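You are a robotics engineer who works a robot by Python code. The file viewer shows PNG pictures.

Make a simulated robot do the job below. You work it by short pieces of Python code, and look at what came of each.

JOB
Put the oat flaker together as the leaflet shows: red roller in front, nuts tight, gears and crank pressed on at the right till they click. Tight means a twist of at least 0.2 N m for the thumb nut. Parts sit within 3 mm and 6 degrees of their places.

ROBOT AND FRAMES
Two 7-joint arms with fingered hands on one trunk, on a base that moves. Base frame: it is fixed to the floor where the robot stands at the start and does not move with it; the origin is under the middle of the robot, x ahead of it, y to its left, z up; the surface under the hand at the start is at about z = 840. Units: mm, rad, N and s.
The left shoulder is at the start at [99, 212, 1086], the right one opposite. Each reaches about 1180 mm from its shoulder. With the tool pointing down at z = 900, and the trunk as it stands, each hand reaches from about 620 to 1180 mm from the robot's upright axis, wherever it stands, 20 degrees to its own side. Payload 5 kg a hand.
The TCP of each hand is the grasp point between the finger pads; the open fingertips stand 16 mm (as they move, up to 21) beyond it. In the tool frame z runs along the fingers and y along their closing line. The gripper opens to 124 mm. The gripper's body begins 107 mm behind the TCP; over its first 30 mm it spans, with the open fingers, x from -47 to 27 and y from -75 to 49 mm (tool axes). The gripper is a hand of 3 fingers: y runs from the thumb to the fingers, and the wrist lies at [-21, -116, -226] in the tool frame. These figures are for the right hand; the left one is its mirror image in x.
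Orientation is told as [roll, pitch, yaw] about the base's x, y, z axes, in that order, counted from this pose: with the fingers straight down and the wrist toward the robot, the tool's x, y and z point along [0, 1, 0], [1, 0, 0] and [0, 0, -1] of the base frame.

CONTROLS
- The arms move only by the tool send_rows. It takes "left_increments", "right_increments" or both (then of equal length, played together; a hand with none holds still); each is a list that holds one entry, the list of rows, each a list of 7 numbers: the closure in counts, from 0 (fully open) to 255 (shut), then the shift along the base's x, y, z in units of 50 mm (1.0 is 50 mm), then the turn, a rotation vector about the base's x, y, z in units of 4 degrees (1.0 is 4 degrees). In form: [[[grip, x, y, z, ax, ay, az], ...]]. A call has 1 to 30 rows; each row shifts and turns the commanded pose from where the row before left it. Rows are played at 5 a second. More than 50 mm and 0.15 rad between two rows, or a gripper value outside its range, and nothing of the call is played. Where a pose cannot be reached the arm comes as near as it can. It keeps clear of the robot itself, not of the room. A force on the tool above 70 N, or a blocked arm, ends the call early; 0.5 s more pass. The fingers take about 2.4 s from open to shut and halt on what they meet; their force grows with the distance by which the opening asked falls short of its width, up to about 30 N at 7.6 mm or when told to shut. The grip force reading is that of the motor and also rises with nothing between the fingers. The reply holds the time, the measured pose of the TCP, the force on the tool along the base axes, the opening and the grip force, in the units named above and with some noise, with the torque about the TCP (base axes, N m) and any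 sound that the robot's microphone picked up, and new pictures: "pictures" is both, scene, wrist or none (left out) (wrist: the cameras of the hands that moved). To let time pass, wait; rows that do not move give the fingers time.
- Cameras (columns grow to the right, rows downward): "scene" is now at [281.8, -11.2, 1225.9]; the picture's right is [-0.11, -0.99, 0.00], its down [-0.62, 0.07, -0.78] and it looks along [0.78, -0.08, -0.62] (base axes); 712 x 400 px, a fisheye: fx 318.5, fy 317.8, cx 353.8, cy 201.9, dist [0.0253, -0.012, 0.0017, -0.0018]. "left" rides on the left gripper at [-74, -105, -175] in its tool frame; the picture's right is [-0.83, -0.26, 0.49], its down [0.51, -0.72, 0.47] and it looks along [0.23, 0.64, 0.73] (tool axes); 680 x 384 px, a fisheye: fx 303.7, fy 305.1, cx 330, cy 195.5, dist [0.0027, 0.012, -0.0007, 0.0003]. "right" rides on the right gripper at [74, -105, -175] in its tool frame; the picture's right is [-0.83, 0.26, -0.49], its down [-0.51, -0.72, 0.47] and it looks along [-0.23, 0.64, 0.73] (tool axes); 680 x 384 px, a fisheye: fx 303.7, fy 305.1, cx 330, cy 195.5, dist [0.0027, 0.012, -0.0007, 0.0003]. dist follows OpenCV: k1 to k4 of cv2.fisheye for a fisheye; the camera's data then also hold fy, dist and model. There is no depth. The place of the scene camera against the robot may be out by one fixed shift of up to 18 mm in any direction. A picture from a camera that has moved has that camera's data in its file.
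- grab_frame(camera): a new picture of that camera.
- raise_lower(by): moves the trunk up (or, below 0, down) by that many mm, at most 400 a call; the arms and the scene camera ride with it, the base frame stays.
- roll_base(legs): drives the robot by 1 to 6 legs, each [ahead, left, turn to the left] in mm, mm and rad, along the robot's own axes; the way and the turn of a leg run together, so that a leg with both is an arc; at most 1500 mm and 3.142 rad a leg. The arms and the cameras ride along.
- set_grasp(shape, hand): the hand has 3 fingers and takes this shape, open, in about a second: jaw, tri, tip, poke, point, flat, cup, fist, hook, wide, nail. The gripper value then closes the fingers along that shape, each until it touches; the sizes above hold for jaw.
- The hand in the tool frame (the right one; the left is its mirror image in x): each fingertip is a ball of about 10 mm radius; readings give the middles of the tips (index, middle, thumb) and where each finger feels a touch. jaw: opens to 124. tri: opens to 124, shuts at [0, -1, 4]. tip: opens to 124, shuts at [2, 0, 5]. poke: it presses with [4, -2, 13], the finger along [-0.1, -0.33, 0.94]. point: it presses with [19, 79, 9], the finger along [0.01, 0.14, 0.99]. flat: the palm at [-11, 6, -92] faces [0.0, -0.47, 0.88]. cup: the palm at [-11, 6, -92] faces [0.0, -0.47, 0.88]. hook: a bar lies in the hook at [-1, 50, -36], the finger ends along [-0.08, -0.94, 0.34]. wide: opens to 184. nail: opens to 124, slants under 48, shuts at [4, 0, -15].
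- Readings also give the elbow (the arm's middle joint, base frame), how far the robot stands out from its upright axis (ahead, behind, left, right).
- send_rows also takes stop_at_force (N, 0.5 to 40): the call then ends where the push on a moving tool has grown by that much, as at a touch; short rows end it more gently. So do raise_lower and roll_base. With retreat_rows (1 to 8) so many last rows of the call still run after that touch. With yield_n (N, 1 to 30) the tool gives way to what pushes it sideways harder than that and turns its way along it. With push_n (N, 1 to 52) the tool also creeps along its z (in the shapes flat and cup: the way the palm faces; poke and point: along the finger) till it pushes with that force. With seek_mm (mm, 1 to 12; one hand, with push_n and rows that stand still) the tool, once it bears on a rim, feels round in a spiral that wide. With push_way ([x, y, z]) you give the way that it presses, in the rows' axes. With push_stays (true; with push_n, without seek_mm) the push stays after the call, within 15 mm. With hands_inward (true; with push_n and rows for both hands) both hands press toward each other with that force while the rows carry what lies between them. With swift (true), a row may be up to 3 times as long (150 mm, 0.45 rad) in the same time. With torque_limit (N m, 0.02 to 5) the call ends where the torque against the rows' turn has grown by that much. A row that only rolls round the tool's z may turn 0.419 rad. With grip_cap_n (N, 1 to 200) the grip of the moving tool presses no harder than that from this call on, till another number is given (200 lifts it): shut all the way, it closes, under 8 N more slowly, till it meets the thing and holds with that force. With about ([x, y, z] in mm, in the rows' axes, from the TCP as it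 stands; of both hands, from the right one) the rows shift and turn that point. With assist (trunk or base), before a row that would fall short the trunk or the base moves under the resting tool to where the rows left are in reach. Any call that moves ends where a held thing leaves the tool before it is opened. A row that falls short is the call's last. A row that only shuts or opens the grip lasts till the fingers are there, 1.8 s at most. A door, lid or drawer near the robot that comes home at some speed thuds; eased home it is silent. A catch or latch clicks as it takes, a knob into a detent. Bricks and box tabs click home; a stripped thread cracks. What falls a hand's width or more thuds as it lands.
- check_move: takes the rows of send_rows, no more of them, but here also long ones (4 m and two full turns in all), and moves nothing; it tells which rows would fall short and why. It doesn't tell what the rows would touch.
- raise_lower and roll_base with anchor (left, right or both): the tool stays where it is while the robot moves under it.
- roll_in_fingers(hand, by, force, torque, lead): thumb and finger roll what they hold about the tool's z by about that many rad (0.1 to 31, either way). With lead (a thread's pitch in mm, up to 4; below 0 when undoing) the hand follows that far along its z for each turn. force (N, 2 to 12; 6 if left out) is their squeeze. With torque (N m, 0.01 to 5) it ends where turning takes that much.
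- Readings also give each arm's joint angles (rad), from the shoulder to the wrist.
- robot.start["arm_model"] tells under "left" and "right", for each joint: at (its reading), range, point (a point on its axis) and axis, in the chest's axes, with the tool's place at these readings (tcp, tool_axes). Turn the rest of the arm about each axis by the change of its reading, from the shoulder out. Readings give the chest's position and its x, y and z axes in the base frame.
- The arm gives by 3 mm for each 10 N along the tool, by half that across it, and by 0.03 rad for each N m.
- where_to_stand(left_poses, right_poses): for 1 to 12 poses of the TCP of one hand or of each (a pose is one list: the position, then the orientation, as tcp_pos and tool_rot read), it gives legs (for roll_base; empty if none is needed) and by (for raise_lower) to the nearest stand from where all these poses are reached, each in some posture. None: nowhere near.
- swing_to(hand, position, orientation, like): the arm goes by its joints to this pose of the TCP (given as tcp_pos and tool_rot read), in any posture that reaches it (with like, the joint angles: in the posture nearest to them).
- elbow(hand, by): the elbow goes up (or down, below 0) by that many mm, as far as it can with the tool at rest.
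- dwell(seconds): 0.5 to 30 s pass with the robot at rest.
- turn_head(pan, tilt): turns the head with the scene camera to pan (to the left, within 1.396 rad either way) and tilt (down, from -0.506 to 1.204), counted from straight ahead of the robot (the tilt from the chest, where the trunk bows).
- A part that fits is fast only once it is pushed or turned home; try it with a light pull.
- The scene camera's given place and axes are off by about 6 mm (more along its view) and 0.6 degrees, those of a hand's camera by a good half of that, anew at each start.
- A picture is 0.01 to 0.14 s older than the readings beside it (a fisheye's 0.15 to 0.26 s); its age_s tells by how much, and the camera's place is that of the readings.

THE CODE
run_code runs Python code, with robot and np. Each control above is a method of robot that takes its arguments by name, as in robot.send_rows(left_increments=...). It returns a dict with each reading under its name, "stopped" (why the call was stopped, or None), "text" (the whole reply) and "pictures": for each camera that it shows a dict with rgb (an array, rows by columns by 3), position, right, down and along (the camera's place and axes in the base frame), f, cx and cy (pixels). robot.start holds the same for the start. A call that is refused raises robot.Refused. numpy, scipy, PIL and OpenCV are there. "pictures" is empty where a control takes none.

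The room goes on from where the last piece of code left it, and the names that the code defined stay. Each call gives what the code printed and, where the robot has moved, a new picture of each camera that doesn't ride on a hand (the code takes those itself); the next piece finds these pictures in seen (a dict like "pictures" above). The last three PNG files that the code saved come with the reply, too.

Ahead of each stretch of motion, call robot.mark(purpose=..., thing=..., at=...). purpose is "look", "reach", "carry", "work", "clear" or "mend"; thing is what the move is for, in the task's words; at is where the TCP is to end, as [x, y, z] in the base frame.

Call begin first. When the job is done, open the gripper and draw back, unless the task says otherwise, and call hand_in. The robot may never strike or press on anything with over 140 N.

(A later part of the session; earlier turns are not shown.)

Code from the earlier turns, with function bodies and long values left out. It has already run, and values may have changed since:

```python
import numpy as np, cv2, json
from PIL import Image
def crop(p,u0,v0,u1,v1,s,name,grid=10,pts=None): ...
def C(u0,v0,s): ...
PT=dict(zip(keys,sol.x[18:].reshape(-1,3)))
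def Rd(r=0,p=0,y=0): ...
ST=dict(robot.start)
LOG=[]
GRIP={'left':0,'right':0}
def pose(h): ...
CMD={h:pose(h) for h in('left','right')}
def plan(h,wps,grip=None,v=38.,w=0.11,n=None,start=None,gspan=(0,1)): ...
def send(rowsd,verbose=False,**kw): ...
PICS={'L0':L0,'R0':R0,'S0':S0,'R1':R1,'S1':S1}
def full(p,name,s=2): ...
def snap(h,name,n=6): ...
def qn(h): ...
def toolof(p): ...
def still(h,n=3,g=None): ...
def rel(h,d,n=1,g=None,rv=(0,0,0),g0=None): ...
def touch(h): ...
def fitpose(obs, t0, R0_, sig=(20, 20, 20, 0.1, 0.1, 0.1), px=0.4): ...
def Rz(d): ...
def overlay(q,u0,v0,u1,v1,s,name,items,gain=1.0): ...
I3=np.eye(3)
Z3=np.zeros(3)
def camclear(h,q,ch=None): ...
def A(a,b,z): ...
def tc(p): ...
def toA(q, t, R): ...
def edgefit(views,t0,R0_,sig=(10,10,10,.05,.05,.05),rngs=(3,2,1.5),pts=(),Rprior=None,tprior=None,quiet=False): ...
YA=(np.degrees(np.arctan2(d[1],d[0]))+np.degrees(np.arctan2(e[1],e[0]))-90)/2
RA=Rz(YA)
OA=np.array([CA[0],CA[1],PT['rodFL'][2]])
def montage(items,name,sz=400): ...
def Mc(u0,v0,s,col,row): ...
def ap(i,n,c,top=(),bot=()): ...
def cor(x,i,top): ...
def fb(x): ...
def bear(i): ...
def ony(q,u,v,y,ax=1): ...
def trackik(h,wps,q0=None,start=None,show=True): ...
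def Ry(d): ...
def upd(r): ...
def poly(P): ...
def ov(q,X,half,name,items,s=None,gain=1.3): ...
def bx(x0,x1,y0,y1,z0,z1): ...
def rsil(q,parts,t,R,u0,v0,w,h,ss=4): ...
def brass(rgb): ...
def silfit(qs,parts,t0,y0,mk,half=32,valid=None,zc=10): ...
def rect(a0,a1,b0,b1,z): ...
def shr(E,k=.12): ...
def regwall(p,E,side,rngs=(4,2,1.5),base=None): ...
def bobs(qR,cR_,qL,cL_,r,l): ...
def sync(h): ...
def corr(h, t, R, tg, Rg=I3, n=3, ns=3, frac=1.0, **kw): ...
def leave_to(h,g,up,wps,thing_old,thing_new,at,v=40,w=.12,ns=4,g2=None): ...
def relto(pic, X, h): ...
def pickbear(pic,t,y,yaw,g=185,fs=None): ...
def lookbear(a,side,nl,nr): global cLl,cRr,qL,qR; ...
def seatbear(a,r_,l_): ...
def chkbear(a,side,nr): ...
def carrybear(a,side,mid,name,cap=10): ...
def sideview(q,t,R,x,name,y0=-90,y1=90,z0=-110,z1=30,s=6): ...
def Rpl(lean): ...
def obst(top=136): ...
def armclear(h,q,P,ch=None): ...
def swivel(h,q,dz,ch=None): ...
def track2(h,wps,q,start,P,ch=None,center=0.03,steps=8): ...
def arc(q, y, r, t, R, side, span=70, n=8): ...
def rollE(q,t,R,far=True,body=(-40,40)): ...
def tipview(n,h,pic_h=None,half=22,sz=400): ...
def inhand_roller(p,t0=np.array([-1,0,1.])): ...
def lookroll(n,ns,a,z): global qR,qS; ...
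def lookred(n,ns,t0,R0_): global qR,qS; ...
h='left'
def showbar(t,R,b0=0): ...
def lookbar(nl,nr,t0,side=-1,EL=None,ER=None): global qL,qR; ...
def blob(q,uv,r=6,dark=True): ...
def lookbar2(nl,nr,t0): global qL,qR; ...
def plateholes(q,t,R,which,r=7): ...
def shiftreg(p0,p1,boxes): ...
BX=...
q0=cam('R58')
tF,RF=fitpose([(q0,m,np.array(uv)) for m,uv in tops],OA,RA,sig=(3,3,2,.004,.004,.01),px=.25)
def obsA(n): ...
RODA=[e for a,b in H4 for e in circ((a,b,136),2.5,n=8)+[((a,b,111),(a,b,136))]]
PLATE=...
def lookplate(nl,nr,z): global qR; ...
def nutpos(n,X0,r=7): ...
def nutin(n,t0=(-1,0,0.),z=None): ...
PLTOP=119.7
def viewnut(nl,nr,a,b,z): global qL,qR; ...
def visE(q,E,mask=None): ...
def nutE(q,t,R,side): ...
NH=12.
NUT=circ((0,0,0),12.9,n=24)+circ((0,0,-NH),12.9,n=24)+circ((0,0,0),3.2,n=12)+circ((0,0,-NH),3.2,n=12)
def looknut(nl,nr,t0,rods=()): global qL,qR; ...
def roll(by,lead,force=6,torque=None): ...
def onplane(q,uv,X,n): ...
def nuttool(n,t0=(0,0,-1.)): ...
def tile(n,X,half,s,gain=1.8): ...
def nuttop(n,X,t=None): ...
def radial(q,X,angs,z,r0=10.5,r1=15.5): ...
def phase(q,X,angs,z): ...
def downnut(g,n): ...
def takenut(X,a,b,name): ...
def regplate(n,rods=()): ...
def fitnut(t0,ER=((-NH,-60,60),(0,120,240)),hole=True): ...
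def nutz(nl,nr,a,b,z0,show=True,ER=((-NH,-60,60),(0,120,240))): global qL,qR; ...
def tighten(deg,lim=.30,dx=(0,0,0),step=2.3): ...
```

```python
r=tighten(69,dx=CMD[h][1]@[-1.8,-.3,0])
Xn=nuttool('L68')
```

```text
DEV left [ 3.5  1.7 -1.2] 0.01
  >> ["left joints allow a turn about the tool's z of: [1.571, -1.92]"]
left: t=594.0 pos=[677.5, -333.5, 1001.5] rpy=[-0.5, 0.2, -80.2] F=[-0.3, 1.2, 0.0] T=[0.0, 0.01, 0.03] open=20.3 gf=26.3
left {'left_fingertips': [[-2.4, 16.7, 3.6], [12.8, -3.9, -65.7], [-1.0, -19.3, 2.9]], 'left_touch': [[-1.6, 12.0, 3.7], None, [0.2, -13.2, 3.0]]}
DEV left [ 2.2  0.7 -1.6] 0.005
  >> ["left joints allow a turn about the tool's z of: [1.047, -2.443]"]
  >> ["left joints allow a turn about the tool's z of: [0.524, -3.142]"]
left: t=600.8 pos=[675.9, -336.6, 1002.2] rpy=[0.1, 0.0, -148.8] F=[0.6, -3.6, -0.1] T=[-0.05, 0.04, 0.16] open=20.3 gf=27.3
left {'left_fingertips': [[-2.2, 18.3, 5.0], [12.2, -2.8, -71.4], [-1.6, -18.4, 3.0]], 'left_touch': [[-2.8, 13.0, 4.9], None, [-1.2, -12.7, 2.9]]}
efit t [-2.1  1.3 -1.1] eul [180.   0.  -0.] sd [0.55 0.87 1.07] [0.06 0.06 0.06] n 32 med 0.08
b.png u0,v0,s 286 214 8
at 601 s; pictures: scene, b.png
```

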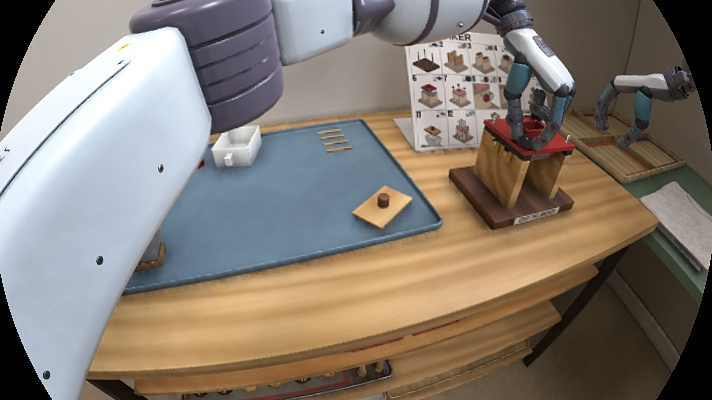

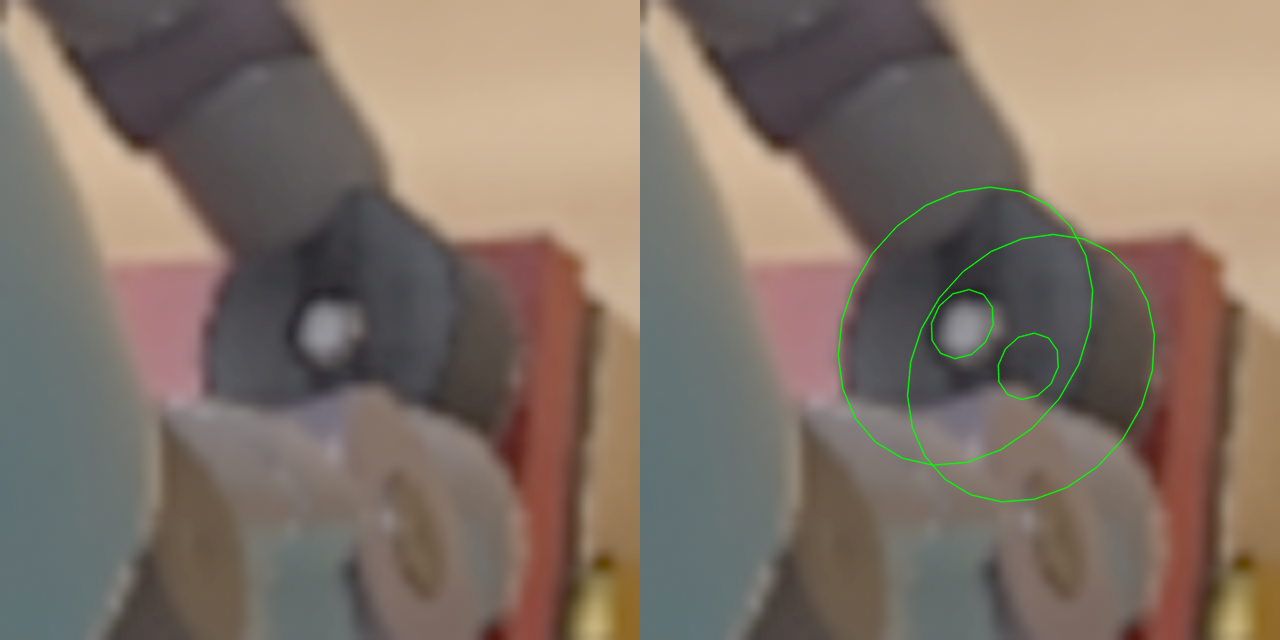

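```python
for i in range(3):
    T0=ST['left_wrist_torque'][2]
    r=send({h:rel(h,[0,0,0],4,rv=(0,0,-8))+still(h,1)},torque_limit=float(max(.06,.34-T0)))
    if r['stopped'] or ST['left_wrist_torque'][2]>.29:break
touch(h)
```

```text
>> ["left joints allow a turn about the tool's z of: [0.349, -3.316]"]
left: t=601.9 pos=[675.7, -336.5, 1002.4] rpy=[0.0, -0.1, -156.7] F=[-1.4, -3.2, 0.4] T=[-0.05, 0.03, 0.25] open=20.2 gf=27.1
DEV left [ 3.3  5.8 -2.3] 0.011
  >> ["left joints allow a turn about the tool's z of: [0.175, -3.491]"]
left: t=603.3 pos=[677.3, -329.4, 1000.4] rpy=[-0.5, 0.1, -164.6] F=[3.4, 9.8, -0.4] T=[0.06, -0.05, 0.06] open=17.4 gf=26.9
  >> ["left joints allow a turn about the tool's z of: [0.0, -3.665]", 'stopped in row 5 (left hand): the held thing left the tool; the commanded pose is now the measured one']
STOPPED stopped in row 5 (left hand): the held thing left the tool; the commanded pose is now the measured one
left: t=604.9 pos=[678.4, -326.4, 1003.3] rpy=[-0.6, 0.2, -173.1] F=[0.7, 10.0, 0.4] T=[0.04, -0.01, -0.07] open=0.4 gf=27.1
left {'left_fingertips': [[-6.3, 1.2, 3.0], [13.1, -5.2, -59.3], [1.8, -11.3, 3.4]]}
at 605 s; pictures: scene
```

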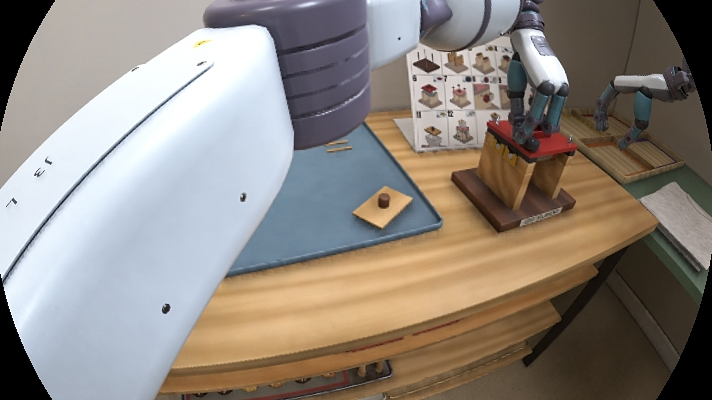

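```python
print(LOG[-1]['text']);snap('right','R79');snap('left','L69');snap('scene','S20')
full(PICS['R79'],'a.png');full(PICS['L69'],'b.png');full(PICS['S20'],'c.png')
try:print(shiftreg(PICS['R58'],PICS['R79'],BX))
except Exception as e:print(e)
print(camclear(h,qn(h)))
```

```text
t: 604.9
left_tcp_pos: [678.4, -326.4, 1003.3]
left_tool_rot: [-0.011, 0.003, -3.021]
left_force: [0.7, 10.0, 0.4]
left_wrist_torque: [0.04, -0.01, -0.07]
left_opening: 0.4
left_finger_force: 27.1
left_shape: tip
left_fingertips: [[-6.3, 1.2, 3.0], [13.1, -5.2, -59.3], [1.8, -11.3, 3.4]]
left_joint angles: [2.384, -0.358, -1.478, 0.623, 2.264, -1.97, -1.847]
left_elbow: [528.7, 10.0, 1160.7]
right_tcp_pos: [704.1, -590.9, 1001.4]
right_tool_rot: [0.036, -0.111, 0.111]
right_force: [-0.3, -0.1, -0.5]
right_wrist_torque: [0.0, 0.0, 0.0]
right_opening: 46.7
right_finger_force: 0.0
right_shape: jaw
right_fingertips: [[8.2, 32.3, 5.4], [-15.4, 32.4, 5.8], [0.2, -33.8, 2.3]]
right_joint angles: [2.417, 1.548, -1.504, 1.752, 1.581, -1.086, 0.117]
right_elbow: [145.2, -690.4, 1092.0]
left joints allow a turn about the tool's z of: [0.0, -3.665]
trunk travel left (down, up): [-269.0, 295.0]
robot x, y, heading: [2.4, 0.2, -0.005]
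stands out: [864.0, 298.0, 297.0, 760.0]
chest position: [83.8, 0.6, 1091.1]
chest axes: [[0.8041, -0.0011, -0.5945], [0.0011, 1.0, -0.0004], [0.5945, -0.0003, 0.8041]]
head pan, tilt: [-0.106, 0.672]
stopped in row 5 (left hand): the held thing left the tool; the commanded pose is now the measured one
[(24, 192, 1.5, 6.36, 0.94), (175, 292, 7.11, 2.62, 0.94), (232, 188, 0.42, -0.27, 0.89), (148, 248, 5.39, 5.45, 0.95), (66, 198, 1.81, 12.53, 0.98), (262, 120, 0.03, 0.18, 1.0), (352, 50, -0.06, 0.43, 0.96), (330, 160, -0.13, 0.14, 1.0), (10, 145, 0.45, 0.13, 0.9), (410, 80, -0.25, 0.35, 0.96)]
53.08177785937784
at 605 s; pictures: a.png, b.png, c.png
```

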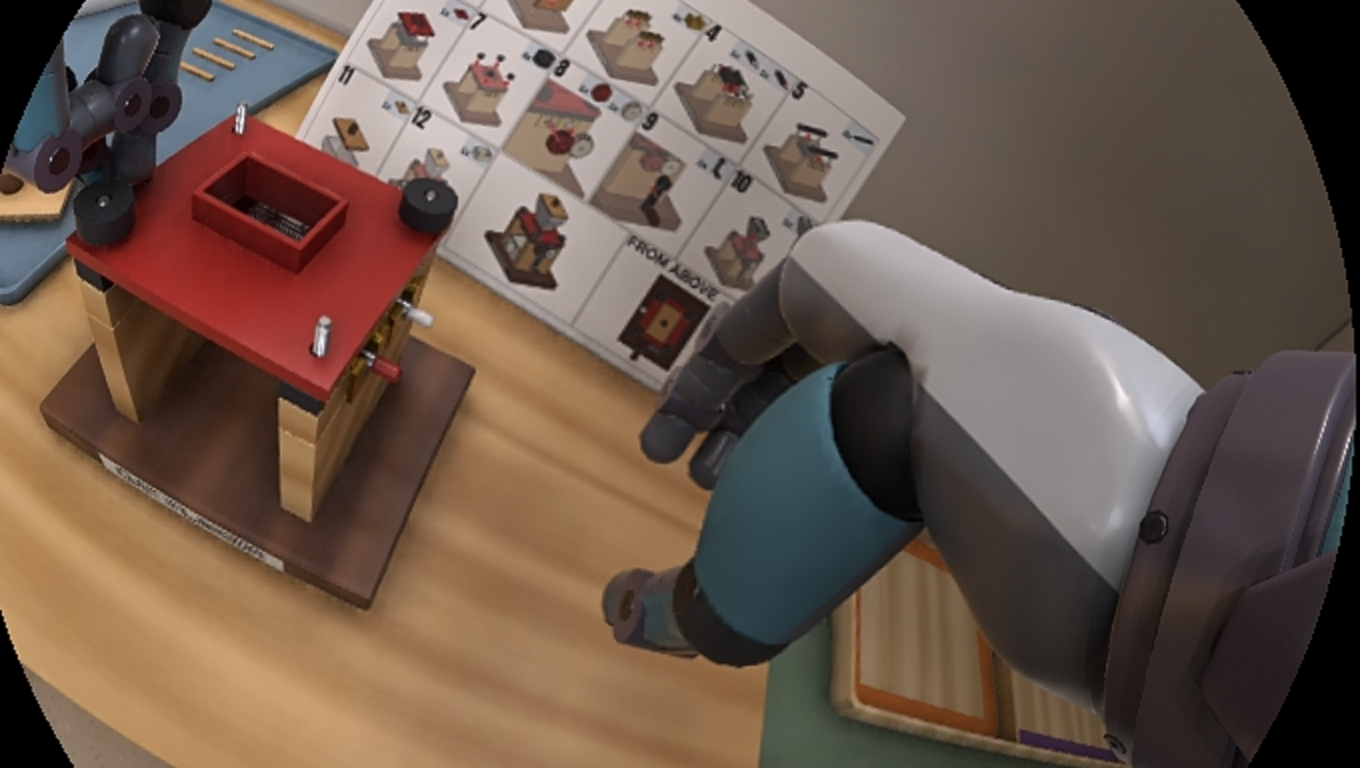

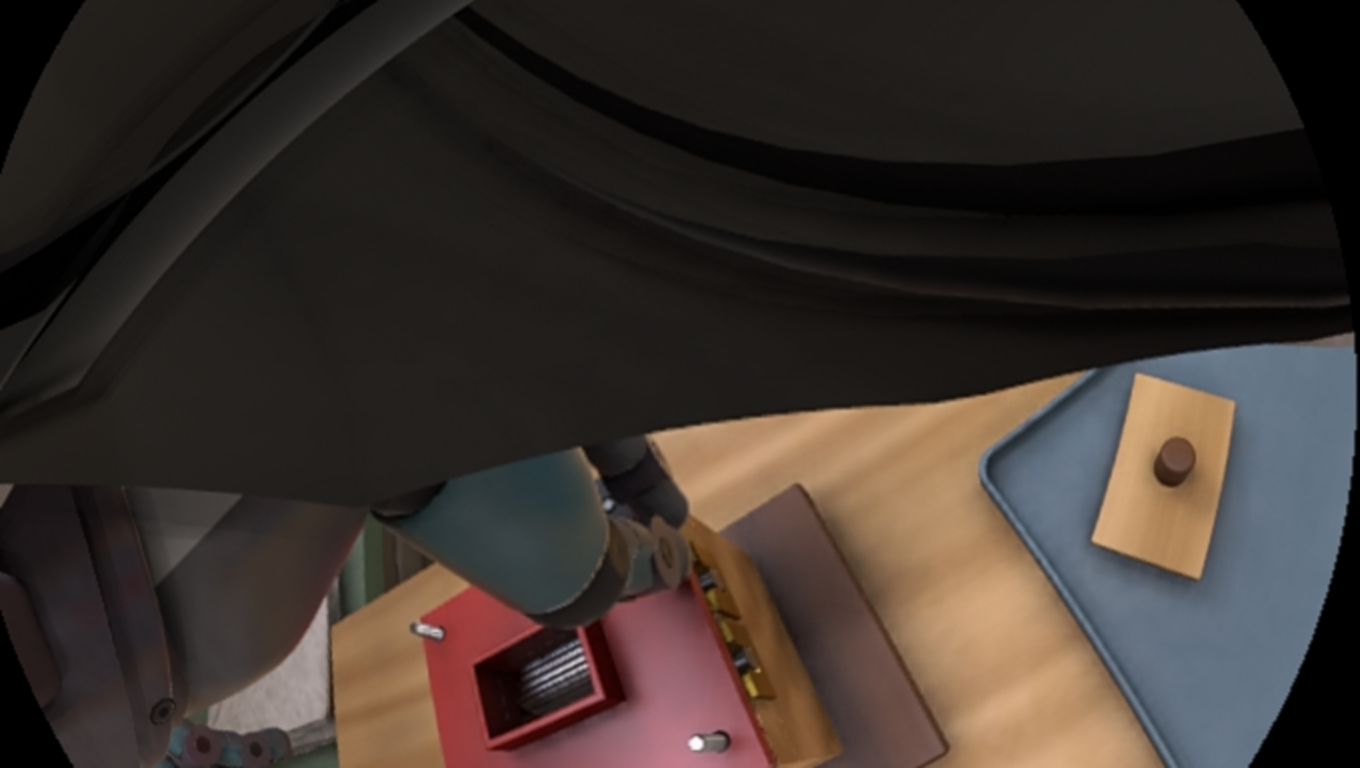

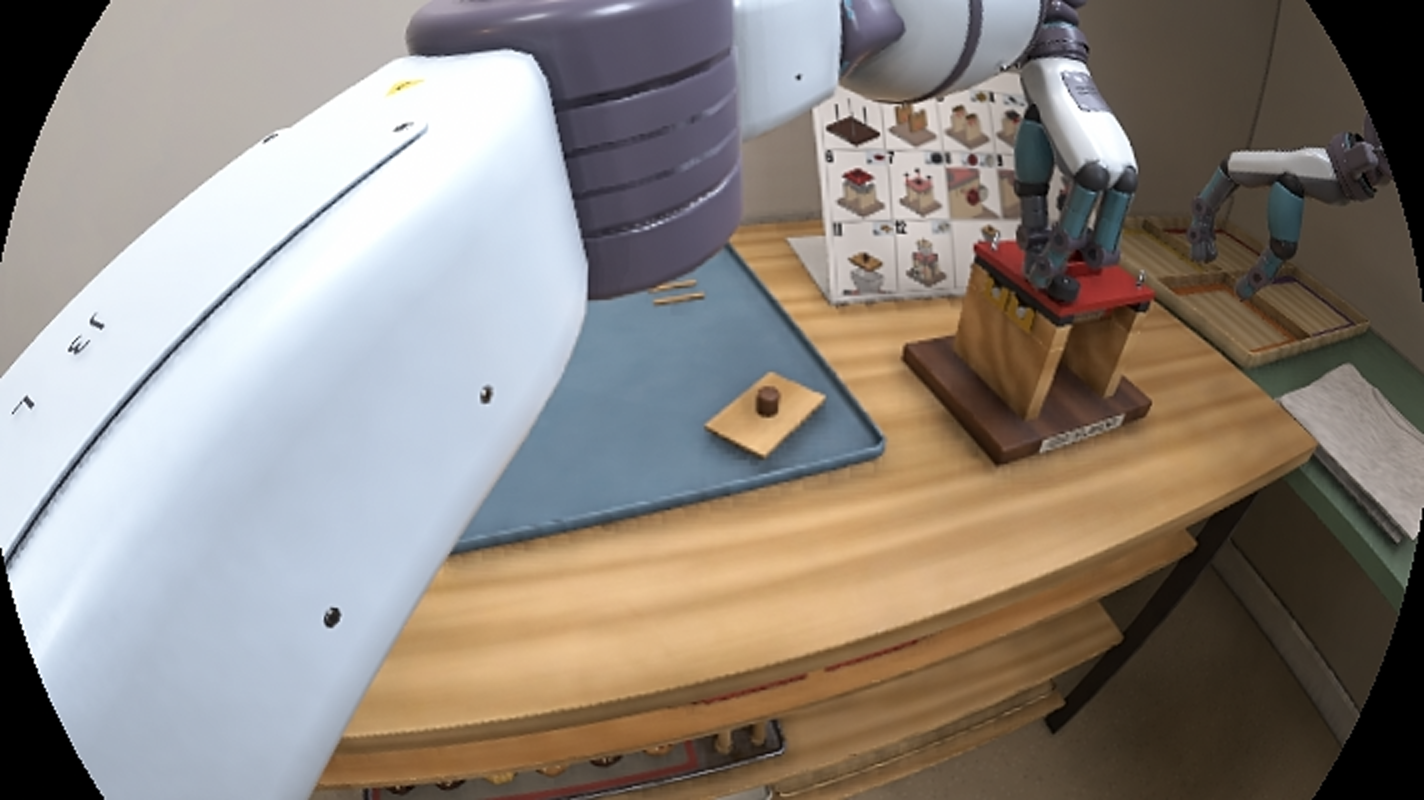

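```python
robot.mark(purpose='mend',thing='second thumb nut',at=[676,-316,1030])
CMD[h]=sync(h);p0=CMD[h][0]
r=send({h:rel(h,[0,8,1],2)})
rows=plan(h,[(p0+[0,11,14],Rd(0,0,-168)),(p0+[-2,2,30],Rd(0,0,-130)),(p0+[-5,-12,26],Rd(0,0,-80))],v=20,w=.14,grip=178,gspan=(.2,.7))
r=send({h:rows+still(h,3,178)},grip_cap_n=8)
snap('right','R80');snap('left','L70');qR=obsA('R80');sh=np.median(np.array(shiftreg(PICS['R58'],PICS['R80'],[BX[5],BX[6],BX[7],BX[9]]))[:,2:4],0);print(sh);qR['cx']+=sh[0];qR['cy']+=sh[1]
crop(PICS['R80'],10,30,260,320,4,'a.png');full(PICS['L70'],'b.png')
```

```text
>> ["left joints allow a turn about the tool's z of: [0.175, -3.665]"]
left: t=605.8 pos=[677.5, -319.8, 1005.1] rpy=[-0.4, 0.1, -172.9] F=[-0.6, 0.7, 0.1] T=[-0.01, -0.02, 0.0] open=0.0 gf=27.1
DEV left [-0.1 -3.1 -0.3] 0.009
  >> ["left joints allow a turn about the tool's z of: [1.571, -1.92]"]
left: t=609.4 pos=[673.4, -341.4, 1028.8] rpy=[0.5, -0.1, -80.0] F=[0.2, 0.2, 0.5] T=[-0.01, -0.02, 0.04] open=35.1 gf=0.2
[-0.01   0.115]
at 609 s; pictures: scene, a.png, b.png
```

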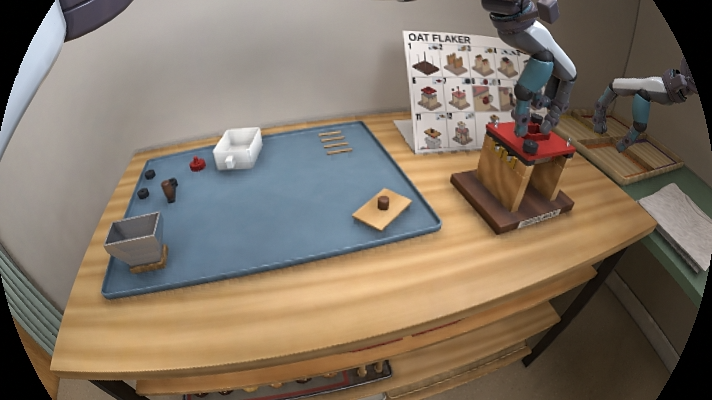

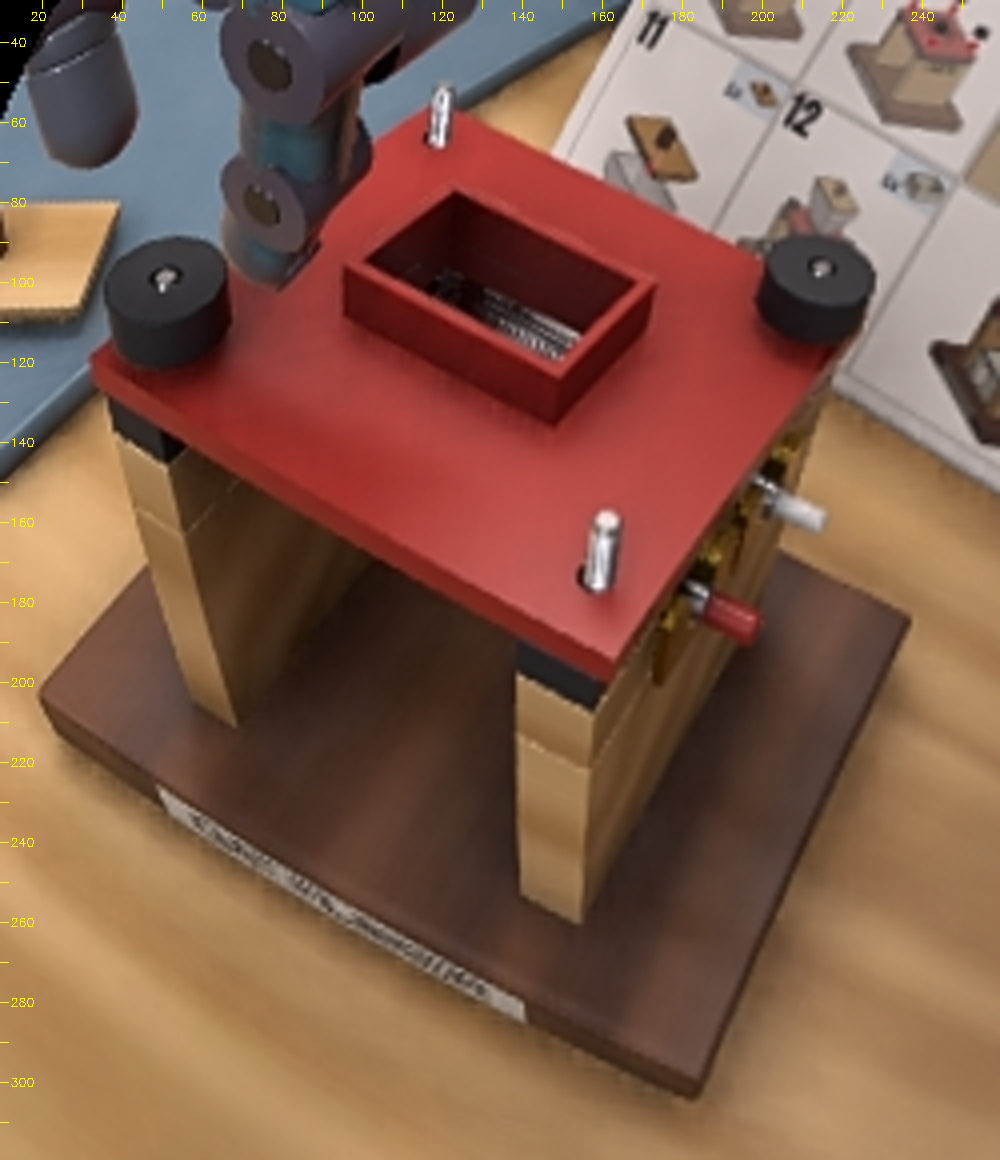

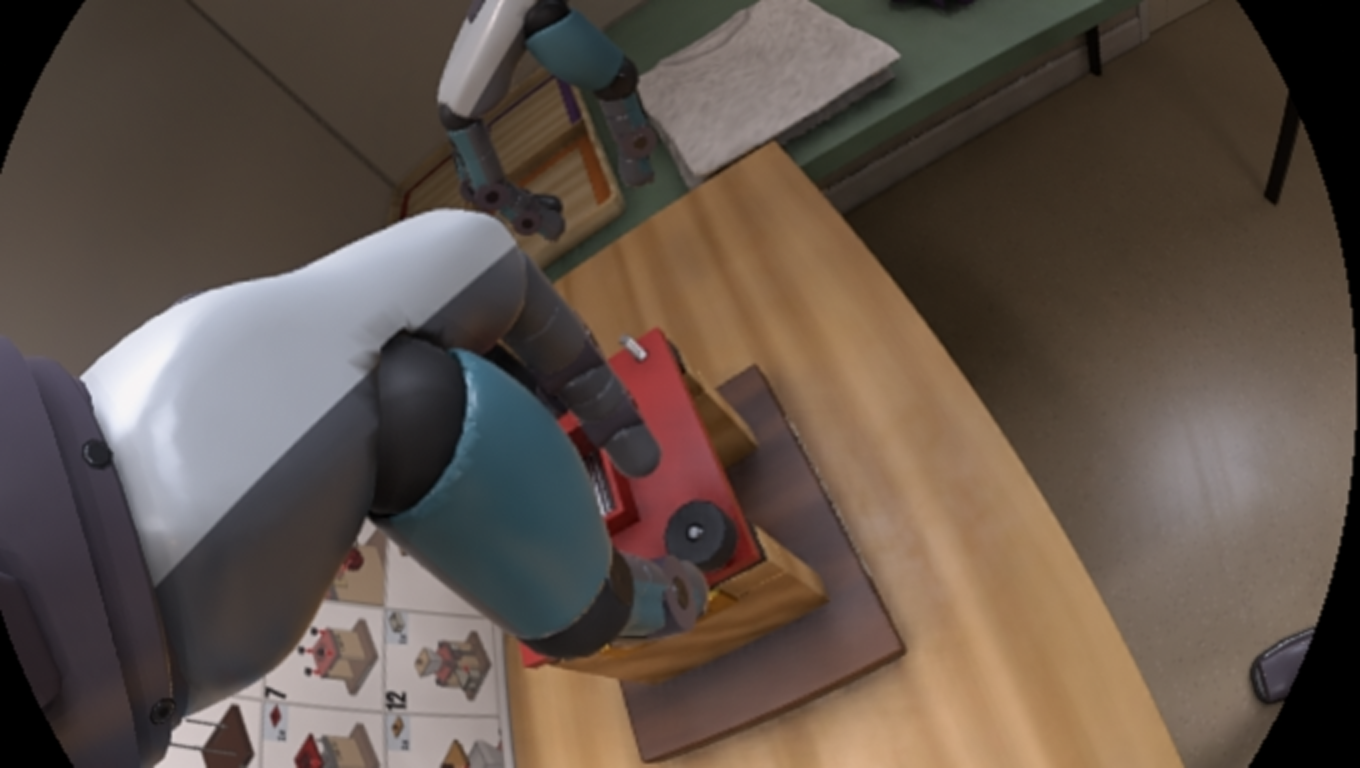

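```python
c=C(10,30,4)
tops=[((-46,56,136),c(166,275)),((46,56,136),c(444,88)),((-46,-56,136),c(607,520)),((46,-56,136),c(822,267))]
dt,dR=fitpose([(qR,m,np.array(uv)) for m,uv in tops],Z3,I3,sig=(10,10,.1,.0005,.0005,.1),px=.25)
Eb_=[((-83.7,-100,0),(-83.7,-70,0)),((-83.7,70,0),(-83.7,100,0)),((-75,-108.7,0),(75,-108.7,0)),((-78,108.7,0),(-40,108.7,0)),((83.7,-104,0),(83.7,-70,0))]
print(edgefit([(qR,Eb_)],dt,dR,sig=(3,3,.1,.0005,.0005,.02),rngs=(2,1.5))[0], edgefit([(obsA('R58'),Eb_)],Z3,I3,sig=(3,3,.1,.0005,.0005,.02),rngs=(2,1.5))[0])
dy=np.degrees(np.arctan2(dR[1,0],dR[0,0]));dt[2]=0
OA0,RA0,YA0,tF0,RF0=OA.copy(),RA.copy(),YA,tF.copy(),RF.copy()
OA=OA+RA@dt;YA=YA+dy;RA=Rz(YA);tF=tF+RF@dt;RF=RF@Rz(dy);print(OA,YA,A(-46,56,136))
qR=obsA('R80');overlay(qR,10,30,260,320,4,'a.png',[(PLATE,np.array([0,0,PLTOP]),I3,(0,255,255)),(RODA+Eb_,Z3,I3,(255,255,0))]+[(NUT,np.array([a,b,136]),I3,(0,255,0)) for a,b in((-46,56),(46,-56))])
Xn=nuttool('L71',toolof(PICS['L70'])[1].T@(A(-46,56,138)-toolof(PICS['L70'])[0]))
```

```text
fit t [-4.2 -4.5  0. ] eul [-0.    0.    2.81] sd [0.2 0.2 0.1] [0.03 0.03 0.11] res [0.0, 0.5, 0.2, -0.6, -0.0, -0.2, -0.2, 0.2]
efit t [-4.7 -6.3  0. ] eul [0.  0.  2.8] sd [0.22 0.14 0.1 ] [0.03 0.03 0.11] n 152 med 0.15
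efit t [-0.6  0.4 -0. ] eul [-0.   -0.    0.17] sd [0.24 0.14 0.1 ] [0.03 0.03 0.12] n 146 med 0.14
[-4.71964179 -6.31810761  0.04181093] [-0.60541561  0.44870737 -0.01850316]
[ 725.04234905 -387.11959807  865.62267503] 11.173248057976622 [ 669.06277158 -341.09474712 1001.62267503]
efit t [-4.9 -0.4 25.1] eul [-180.    0.   -0.] sd [0.43 0.7  1.1 ] [0.06 0.06 0.06] n 38 med 0.2
b.png u0,v0,s 307 225 8
at 609 s; pictures: a.png, b.png
```

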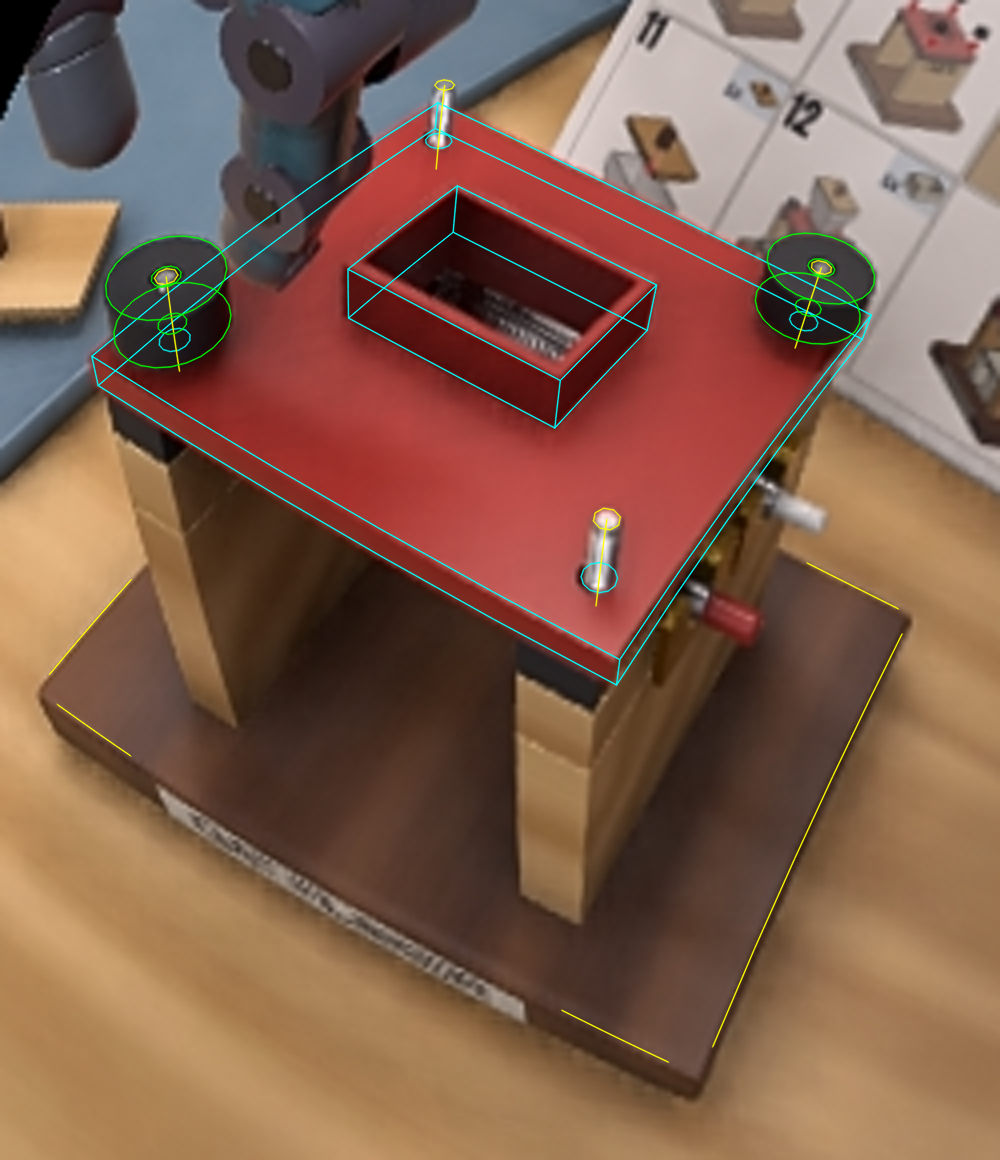

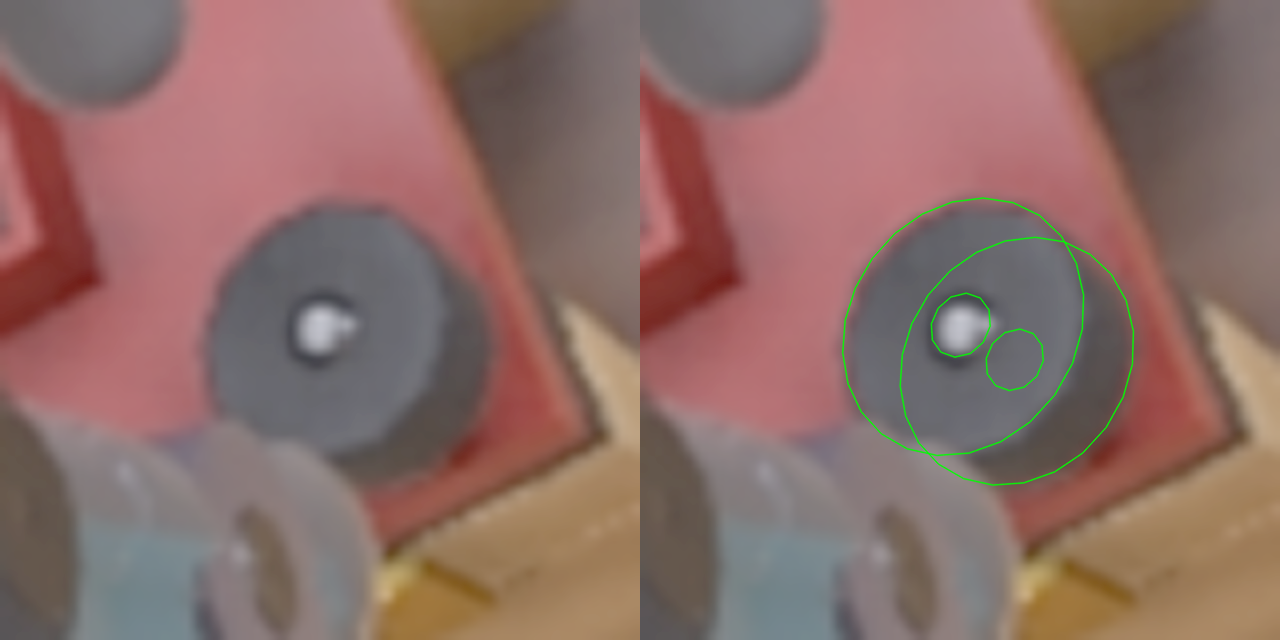

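```python
EW_=[((-60,65,8),(-60,65,70)),((-60,47,8),(-60,47,70)),((-60,-47,8),(-60,-47,70)),((-60,-65,8),(-60,-65,70)),((-60,-63,1.5),(-60,-49,1.5)),((-60,49,1.5),(-60,63,1.5)),((-55,-65,1.5),(10,-65,1.5))]
def oldobs(n):
    q=dict(toA(q0,tF0,RF0));q['rgb']=PICS[n]['rgb'];return q
for n,t0,R0_,tp_ in(('R62',Z3,I3,[((-46,56,136),C(43,84,16)(152,124)),((46,56,136),C(114,40,16)(167,124)),((-46,-56,136),C(145,146,16)(164,128)),((46,-56,136),C(203,87,16)(177,132))]),('R80',dt,dR,tops)):
    q=oldobs(n)
    print(n,'base only');edgefit([(q,Eb_)],t0,R0_,sig=(3,3,.1,.0005,.0005,.02),rngs=(3,2,1.5))
    print('walls only');edgefit([(q,EW_)],t0,R0_,sig=(3,3,.1,.02,.0005,.02),rngs=(3,2,1.5))
    print('all');edgefit([(q,Eb_+EW_)],t0,R0_,sig=(3,3,2,.02,.02,.02),rngs=(3,2,1.5),pts=[(q,m,np.array(uv)) for m,uv in tp_]*3)
T=[np.array(Image.fromarray(PICS[n]['rgb'][170:320,10:250]).resize((960,600),Image.BICUBIC)) for n in('R62','R80')]
Image.fromarray(np.vstack(T)).save('a.png')
```

```text
R62 base only
efit t [-0.7 -2.7  0. ] eul [ 0.   -0.   -0.03] sd [0.22 0.14 0.1 ] [0.03 0.03 0.11] n 152 med 0.13
walls only
efit t [-0.2 -0.9 -0. ] eul [ 0.33 -0.   -0.05] sd [0.23 0.35 0.1 ] [0.37 0.03 0.15] n 150 med 0.08
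all
efit t [-1.2 -2.7  1.3] eul [-0.65  0.03 -0.33] sd [0.17 0.15 0.29] [0.07 0.09 0.07] n 312 med 0.23
R80 base only
efit t [-4.8 -6.4  0. ] eul [0.   0.   2.79] sd [0.22 0.14 0.1 ] [0.03 0.03 0.11] n 153 med 0.15
walls only
efit t [-5.  -4.4 -0. ] eul [ 0.28 -0.01  2.7 ] sd [0.22 0.32 0.1 ] [0.36 0.03 0.15] n 143 med 0.11
all
efit t [-5.8 -6.1  1.8] eul [-0.39 -0.05  2.38] sd [0.17 0.16 0.29] [0.08 0.09 0.09] n 310 med 0.21
at 609 s; pictures: a.png
```

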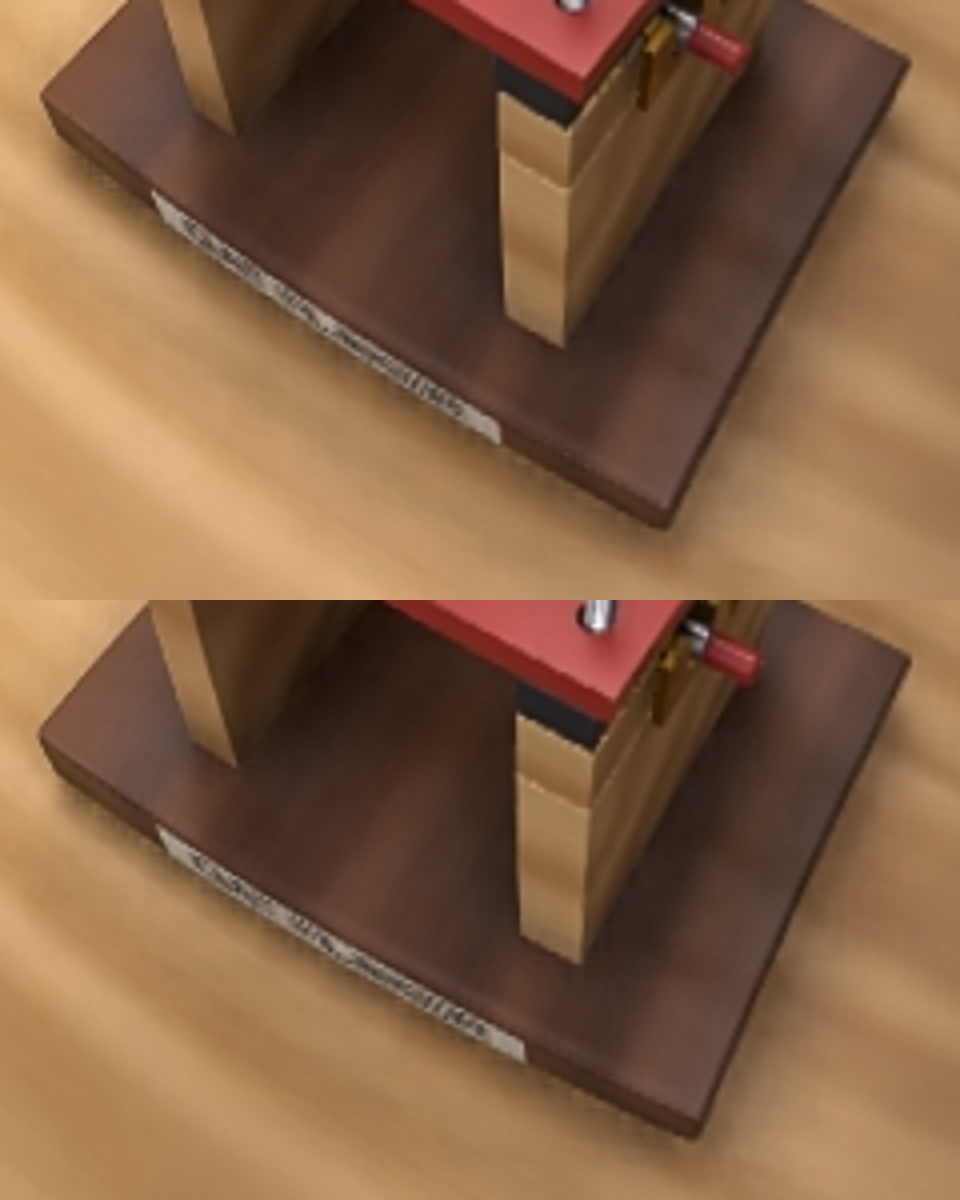

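```python
Q=CMD[h][1]
r=send({h:plan(h,[(CMD[h][0]+Q@[-3.8,0,12],None),(CMD[h][0]+Q@[-3.9,0,25.8],None)],v=9)+still(h,3)},stop_at_force=3)
Xn=nuttool('L72');touch(h)
```

```text
>> ["left joints allow a turn about the tool's z of: [1.571, -1.92]"]
left: t=611.4 pos=[668.9, -340.9, 1003.8] rpy=[0.5, -0.1, -80.2] F=[-0.3, -0.1, 1.0] T=[-0.04, 0.01, 0.01] open=35.1 gf=0.0
efit t [-1.3 -0.4 -1.3] eul [180.  -0.   0.] sd [0.51 0.77 1.06] [0.06 0.06 0.06] n 44 med 0.13
b.png u0,v0,s 285 217 8
left {'left_fingertips': [[-0.5, 28.0, 4.6], [12.2, -4.4, -57.0], [-0.2, -29.9, 3.9]]}
at 611 s; pictures: scene, b.png
```

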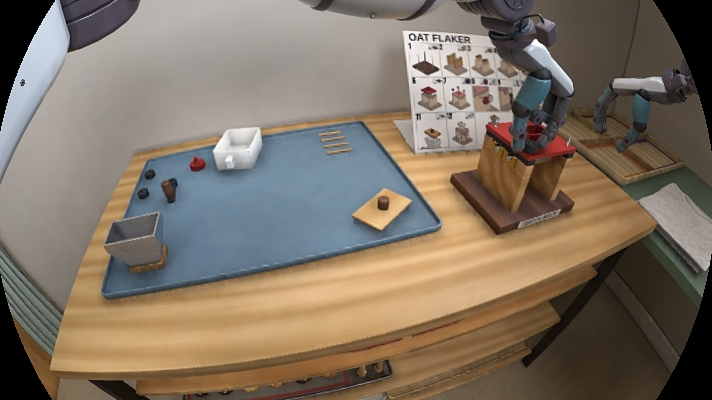

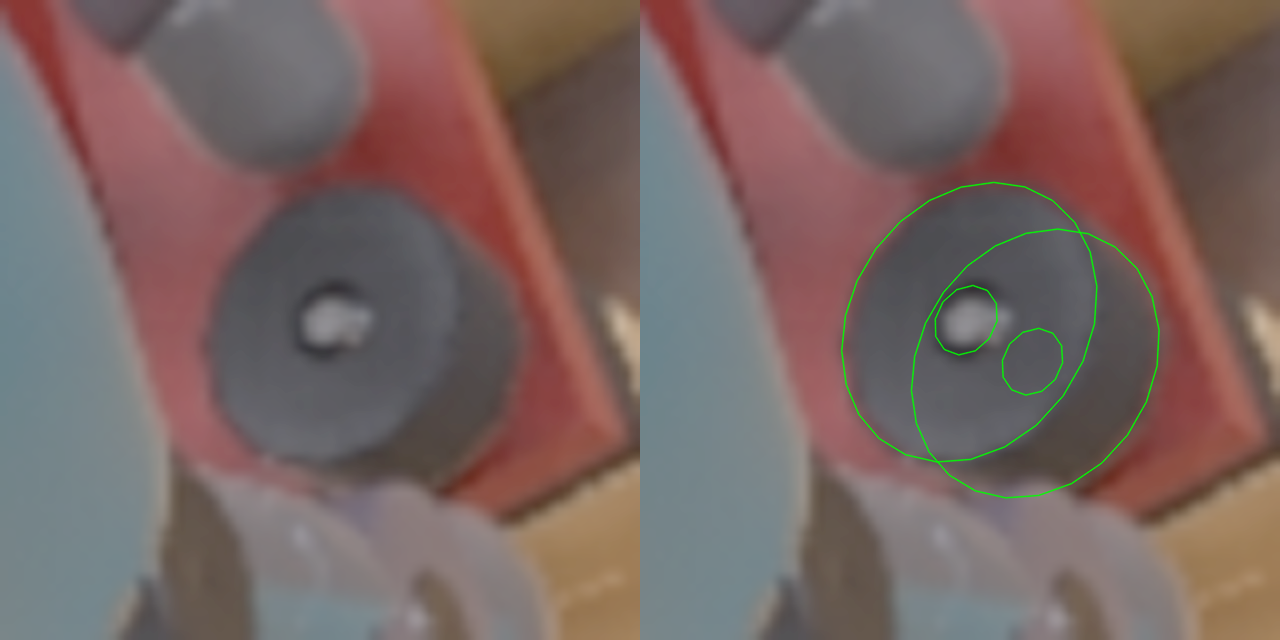

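```python
def tighten2(maxdeg,goal=.27,first=10,step=7,dx=None):
    rows=(rel(h,dx,1) if dx is not None else [])+still(h,1,255)+still(h,1,255)
    r=send({h:rows},grip_cap_n=25);touch(h);done=0;s=first
    while done<maxdeg:
        T0=ST[h+'_wrist_torque'][2];n=int(np.ceil(s/2.2))
        r=send({h:rel(h,[0,0,0],n,rv=(0,0,-s))+still(h,1)},torque_limit=float(max(.06,goal+.05-max(T0,0))));done+=s;s=step
        F=np.hypot(*ST[h+'_force'][:2])
        if r['stopped'] or ST[h+'_wrist_torque'][2]>=goal or F>7.5:break
    touch(h);return r
robot.mark(purpose='work',thing='second thumb nut',at=CMD[h][0].round().tolist())
r=tighten2(38)
Xn=nuttool('L73')
```

```text
>> ["left joints allow a turn about the tool's z of: [1.571, -1.92]"]
left: t=613.1 pos=[669.2, -340.8, 1003.3] rpy=[0.5, -0.1, -80.0] F=[0.3, -0.1, -0.6] T=[-0.01, -0.03, 0.02] open=19.8 gf=25.1
left {'left_fingertips': [[-2.0, 17.4, 4.4], [12.3, -4.2, -66.3], [0.4, -19.7, 3.0]], 'left_touch': [[-1.7, 11.7, 4.6], None, [0.5, -13.0, 3.5]]}
DEV left [ 0.8 -3.3 -1.5] 0.011
  >> ["left joints allow a turn about the tool's z of: [1.396, -2.094]"]
left: t=614.6 pos=[670.4, -342.3, 1001.8] rpy=[0.3, -0.1, -89.4] F=[3.2, 0.6, -0.4] T=[-0.01, 0.02, 0.17] open=19.8 gf=24.9
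DEV left [ 0.8 -3.2 -1.4] 0.017
  >> ["left joints allow a turn about the tool's z of: [1.396, -2.094]"]
left: t=616.1 pos=[670.4, -342.2, 1001.9] rpy=[0.3, -0.3, -96.1] F=[2.4, 0.1, 0.8] T=[-0.04, 0.0, 0.32] open=19.0 gf=25.1
left {'left_fingertips': [[-2.0, 19.1, 5.1], [11.8, -2.5, -70.8], [-4.2, -20.5, 2.7]], 'left_touch': [[-2.2, 12.5, 5.6], None, [-2.5, -12.6, 2.8]]}
efit t [-2.8  0.3 -1.1] eul [-180.    0.   -0.] sd [0.48 0.83 1.07] [0.06 0.06 0.06] n 34 med 0.13
b.png u0,v0,s 287 215 8
at 616 s; pictures: scene, b.png
```

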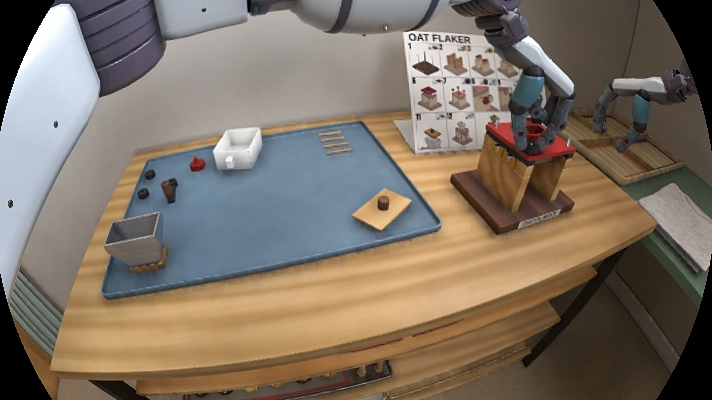

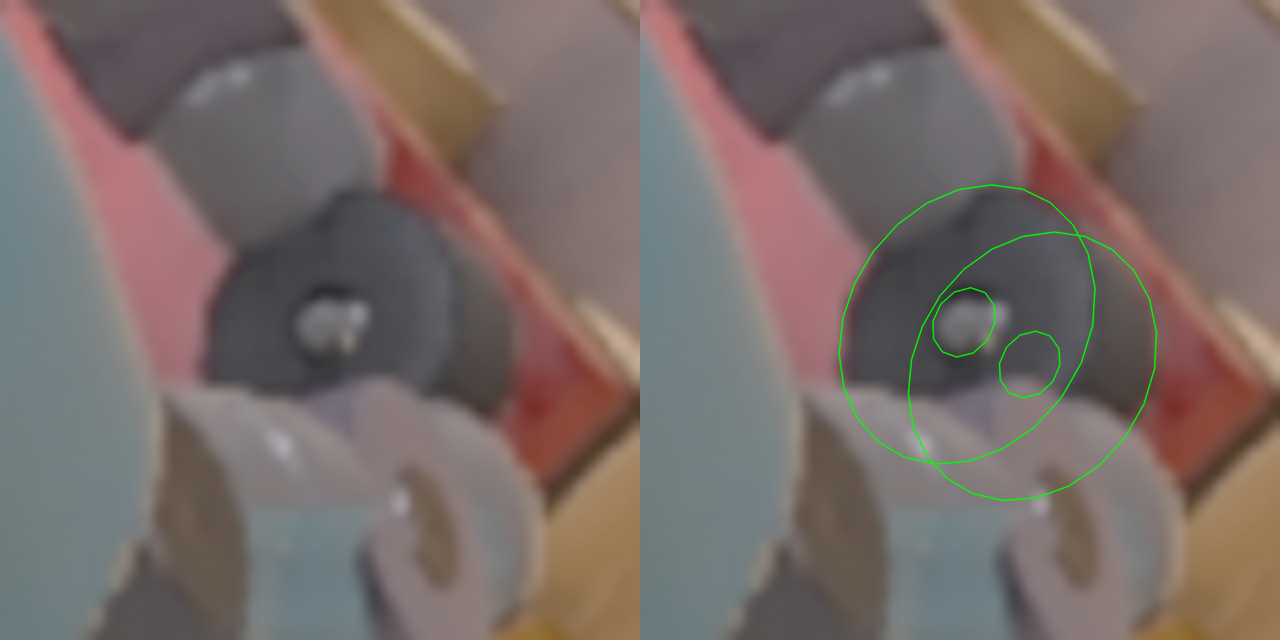

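```python
r=send({h:still(h,1,182)});CMD[h]=sync(h)
robot.mark(purpose='reach',thing='third thumb nut',at=[811,403,862])
wps=[(CMD[h][0]+[0,4,40],None),([700,-200,1050],Rd(0,0,-70)),([780,250,1010],Rd(0,0,-18)),([806,400,925],Rd(0,0,-5))]
rows=plan(h,wps,v=44,w=.12,grip=168,gspan=(.3,.8));r=send({h:rows+still(h,4,168)},grip_cap_n=8)
p=snap('left','L74');X=nutpos('L74',np.array(PT['nutLN']));g=relto(PICS['L74'],X,h);print(X,g,CMD[h][0],pose(h)[0]);full(p,'b.png')
```

```text
DEV left [-1.3 -2.8  0.1] 0.006
  >> ["left joints allow a turn about the tool's z of: [1.396, -2.094]"]
left: t=617.8 pos=[668.3, -341.8, 1003.4] rpy=[0.1, -0.1, -96.7] F=[-0.4, 0.3, 0.6] T=[0.0, 0.0, -0.03] open=35.6 gf=0.1
DEV left [ 3.6 -0.9 -0.9] 0.003
  >> ["left joints allow a turn about the tool's z of: [3.142, -2.793]"]
left: t=623.2 pos=[809.6, 399.1, 924.1] rpy=[-0.1, 0.0, -5.2] F=[0.3, -0.1, 0.1] T=[0.02, -0.01, 0.04] open=40.2 gf=0.1
[811.41314355 401.28968575 862.7       ] [809.14314297 402.77221372 863.09547476] [806. 400. 925.] [809.6 399.1 924.1]
at 623 s; pictures: scene, b.png
```

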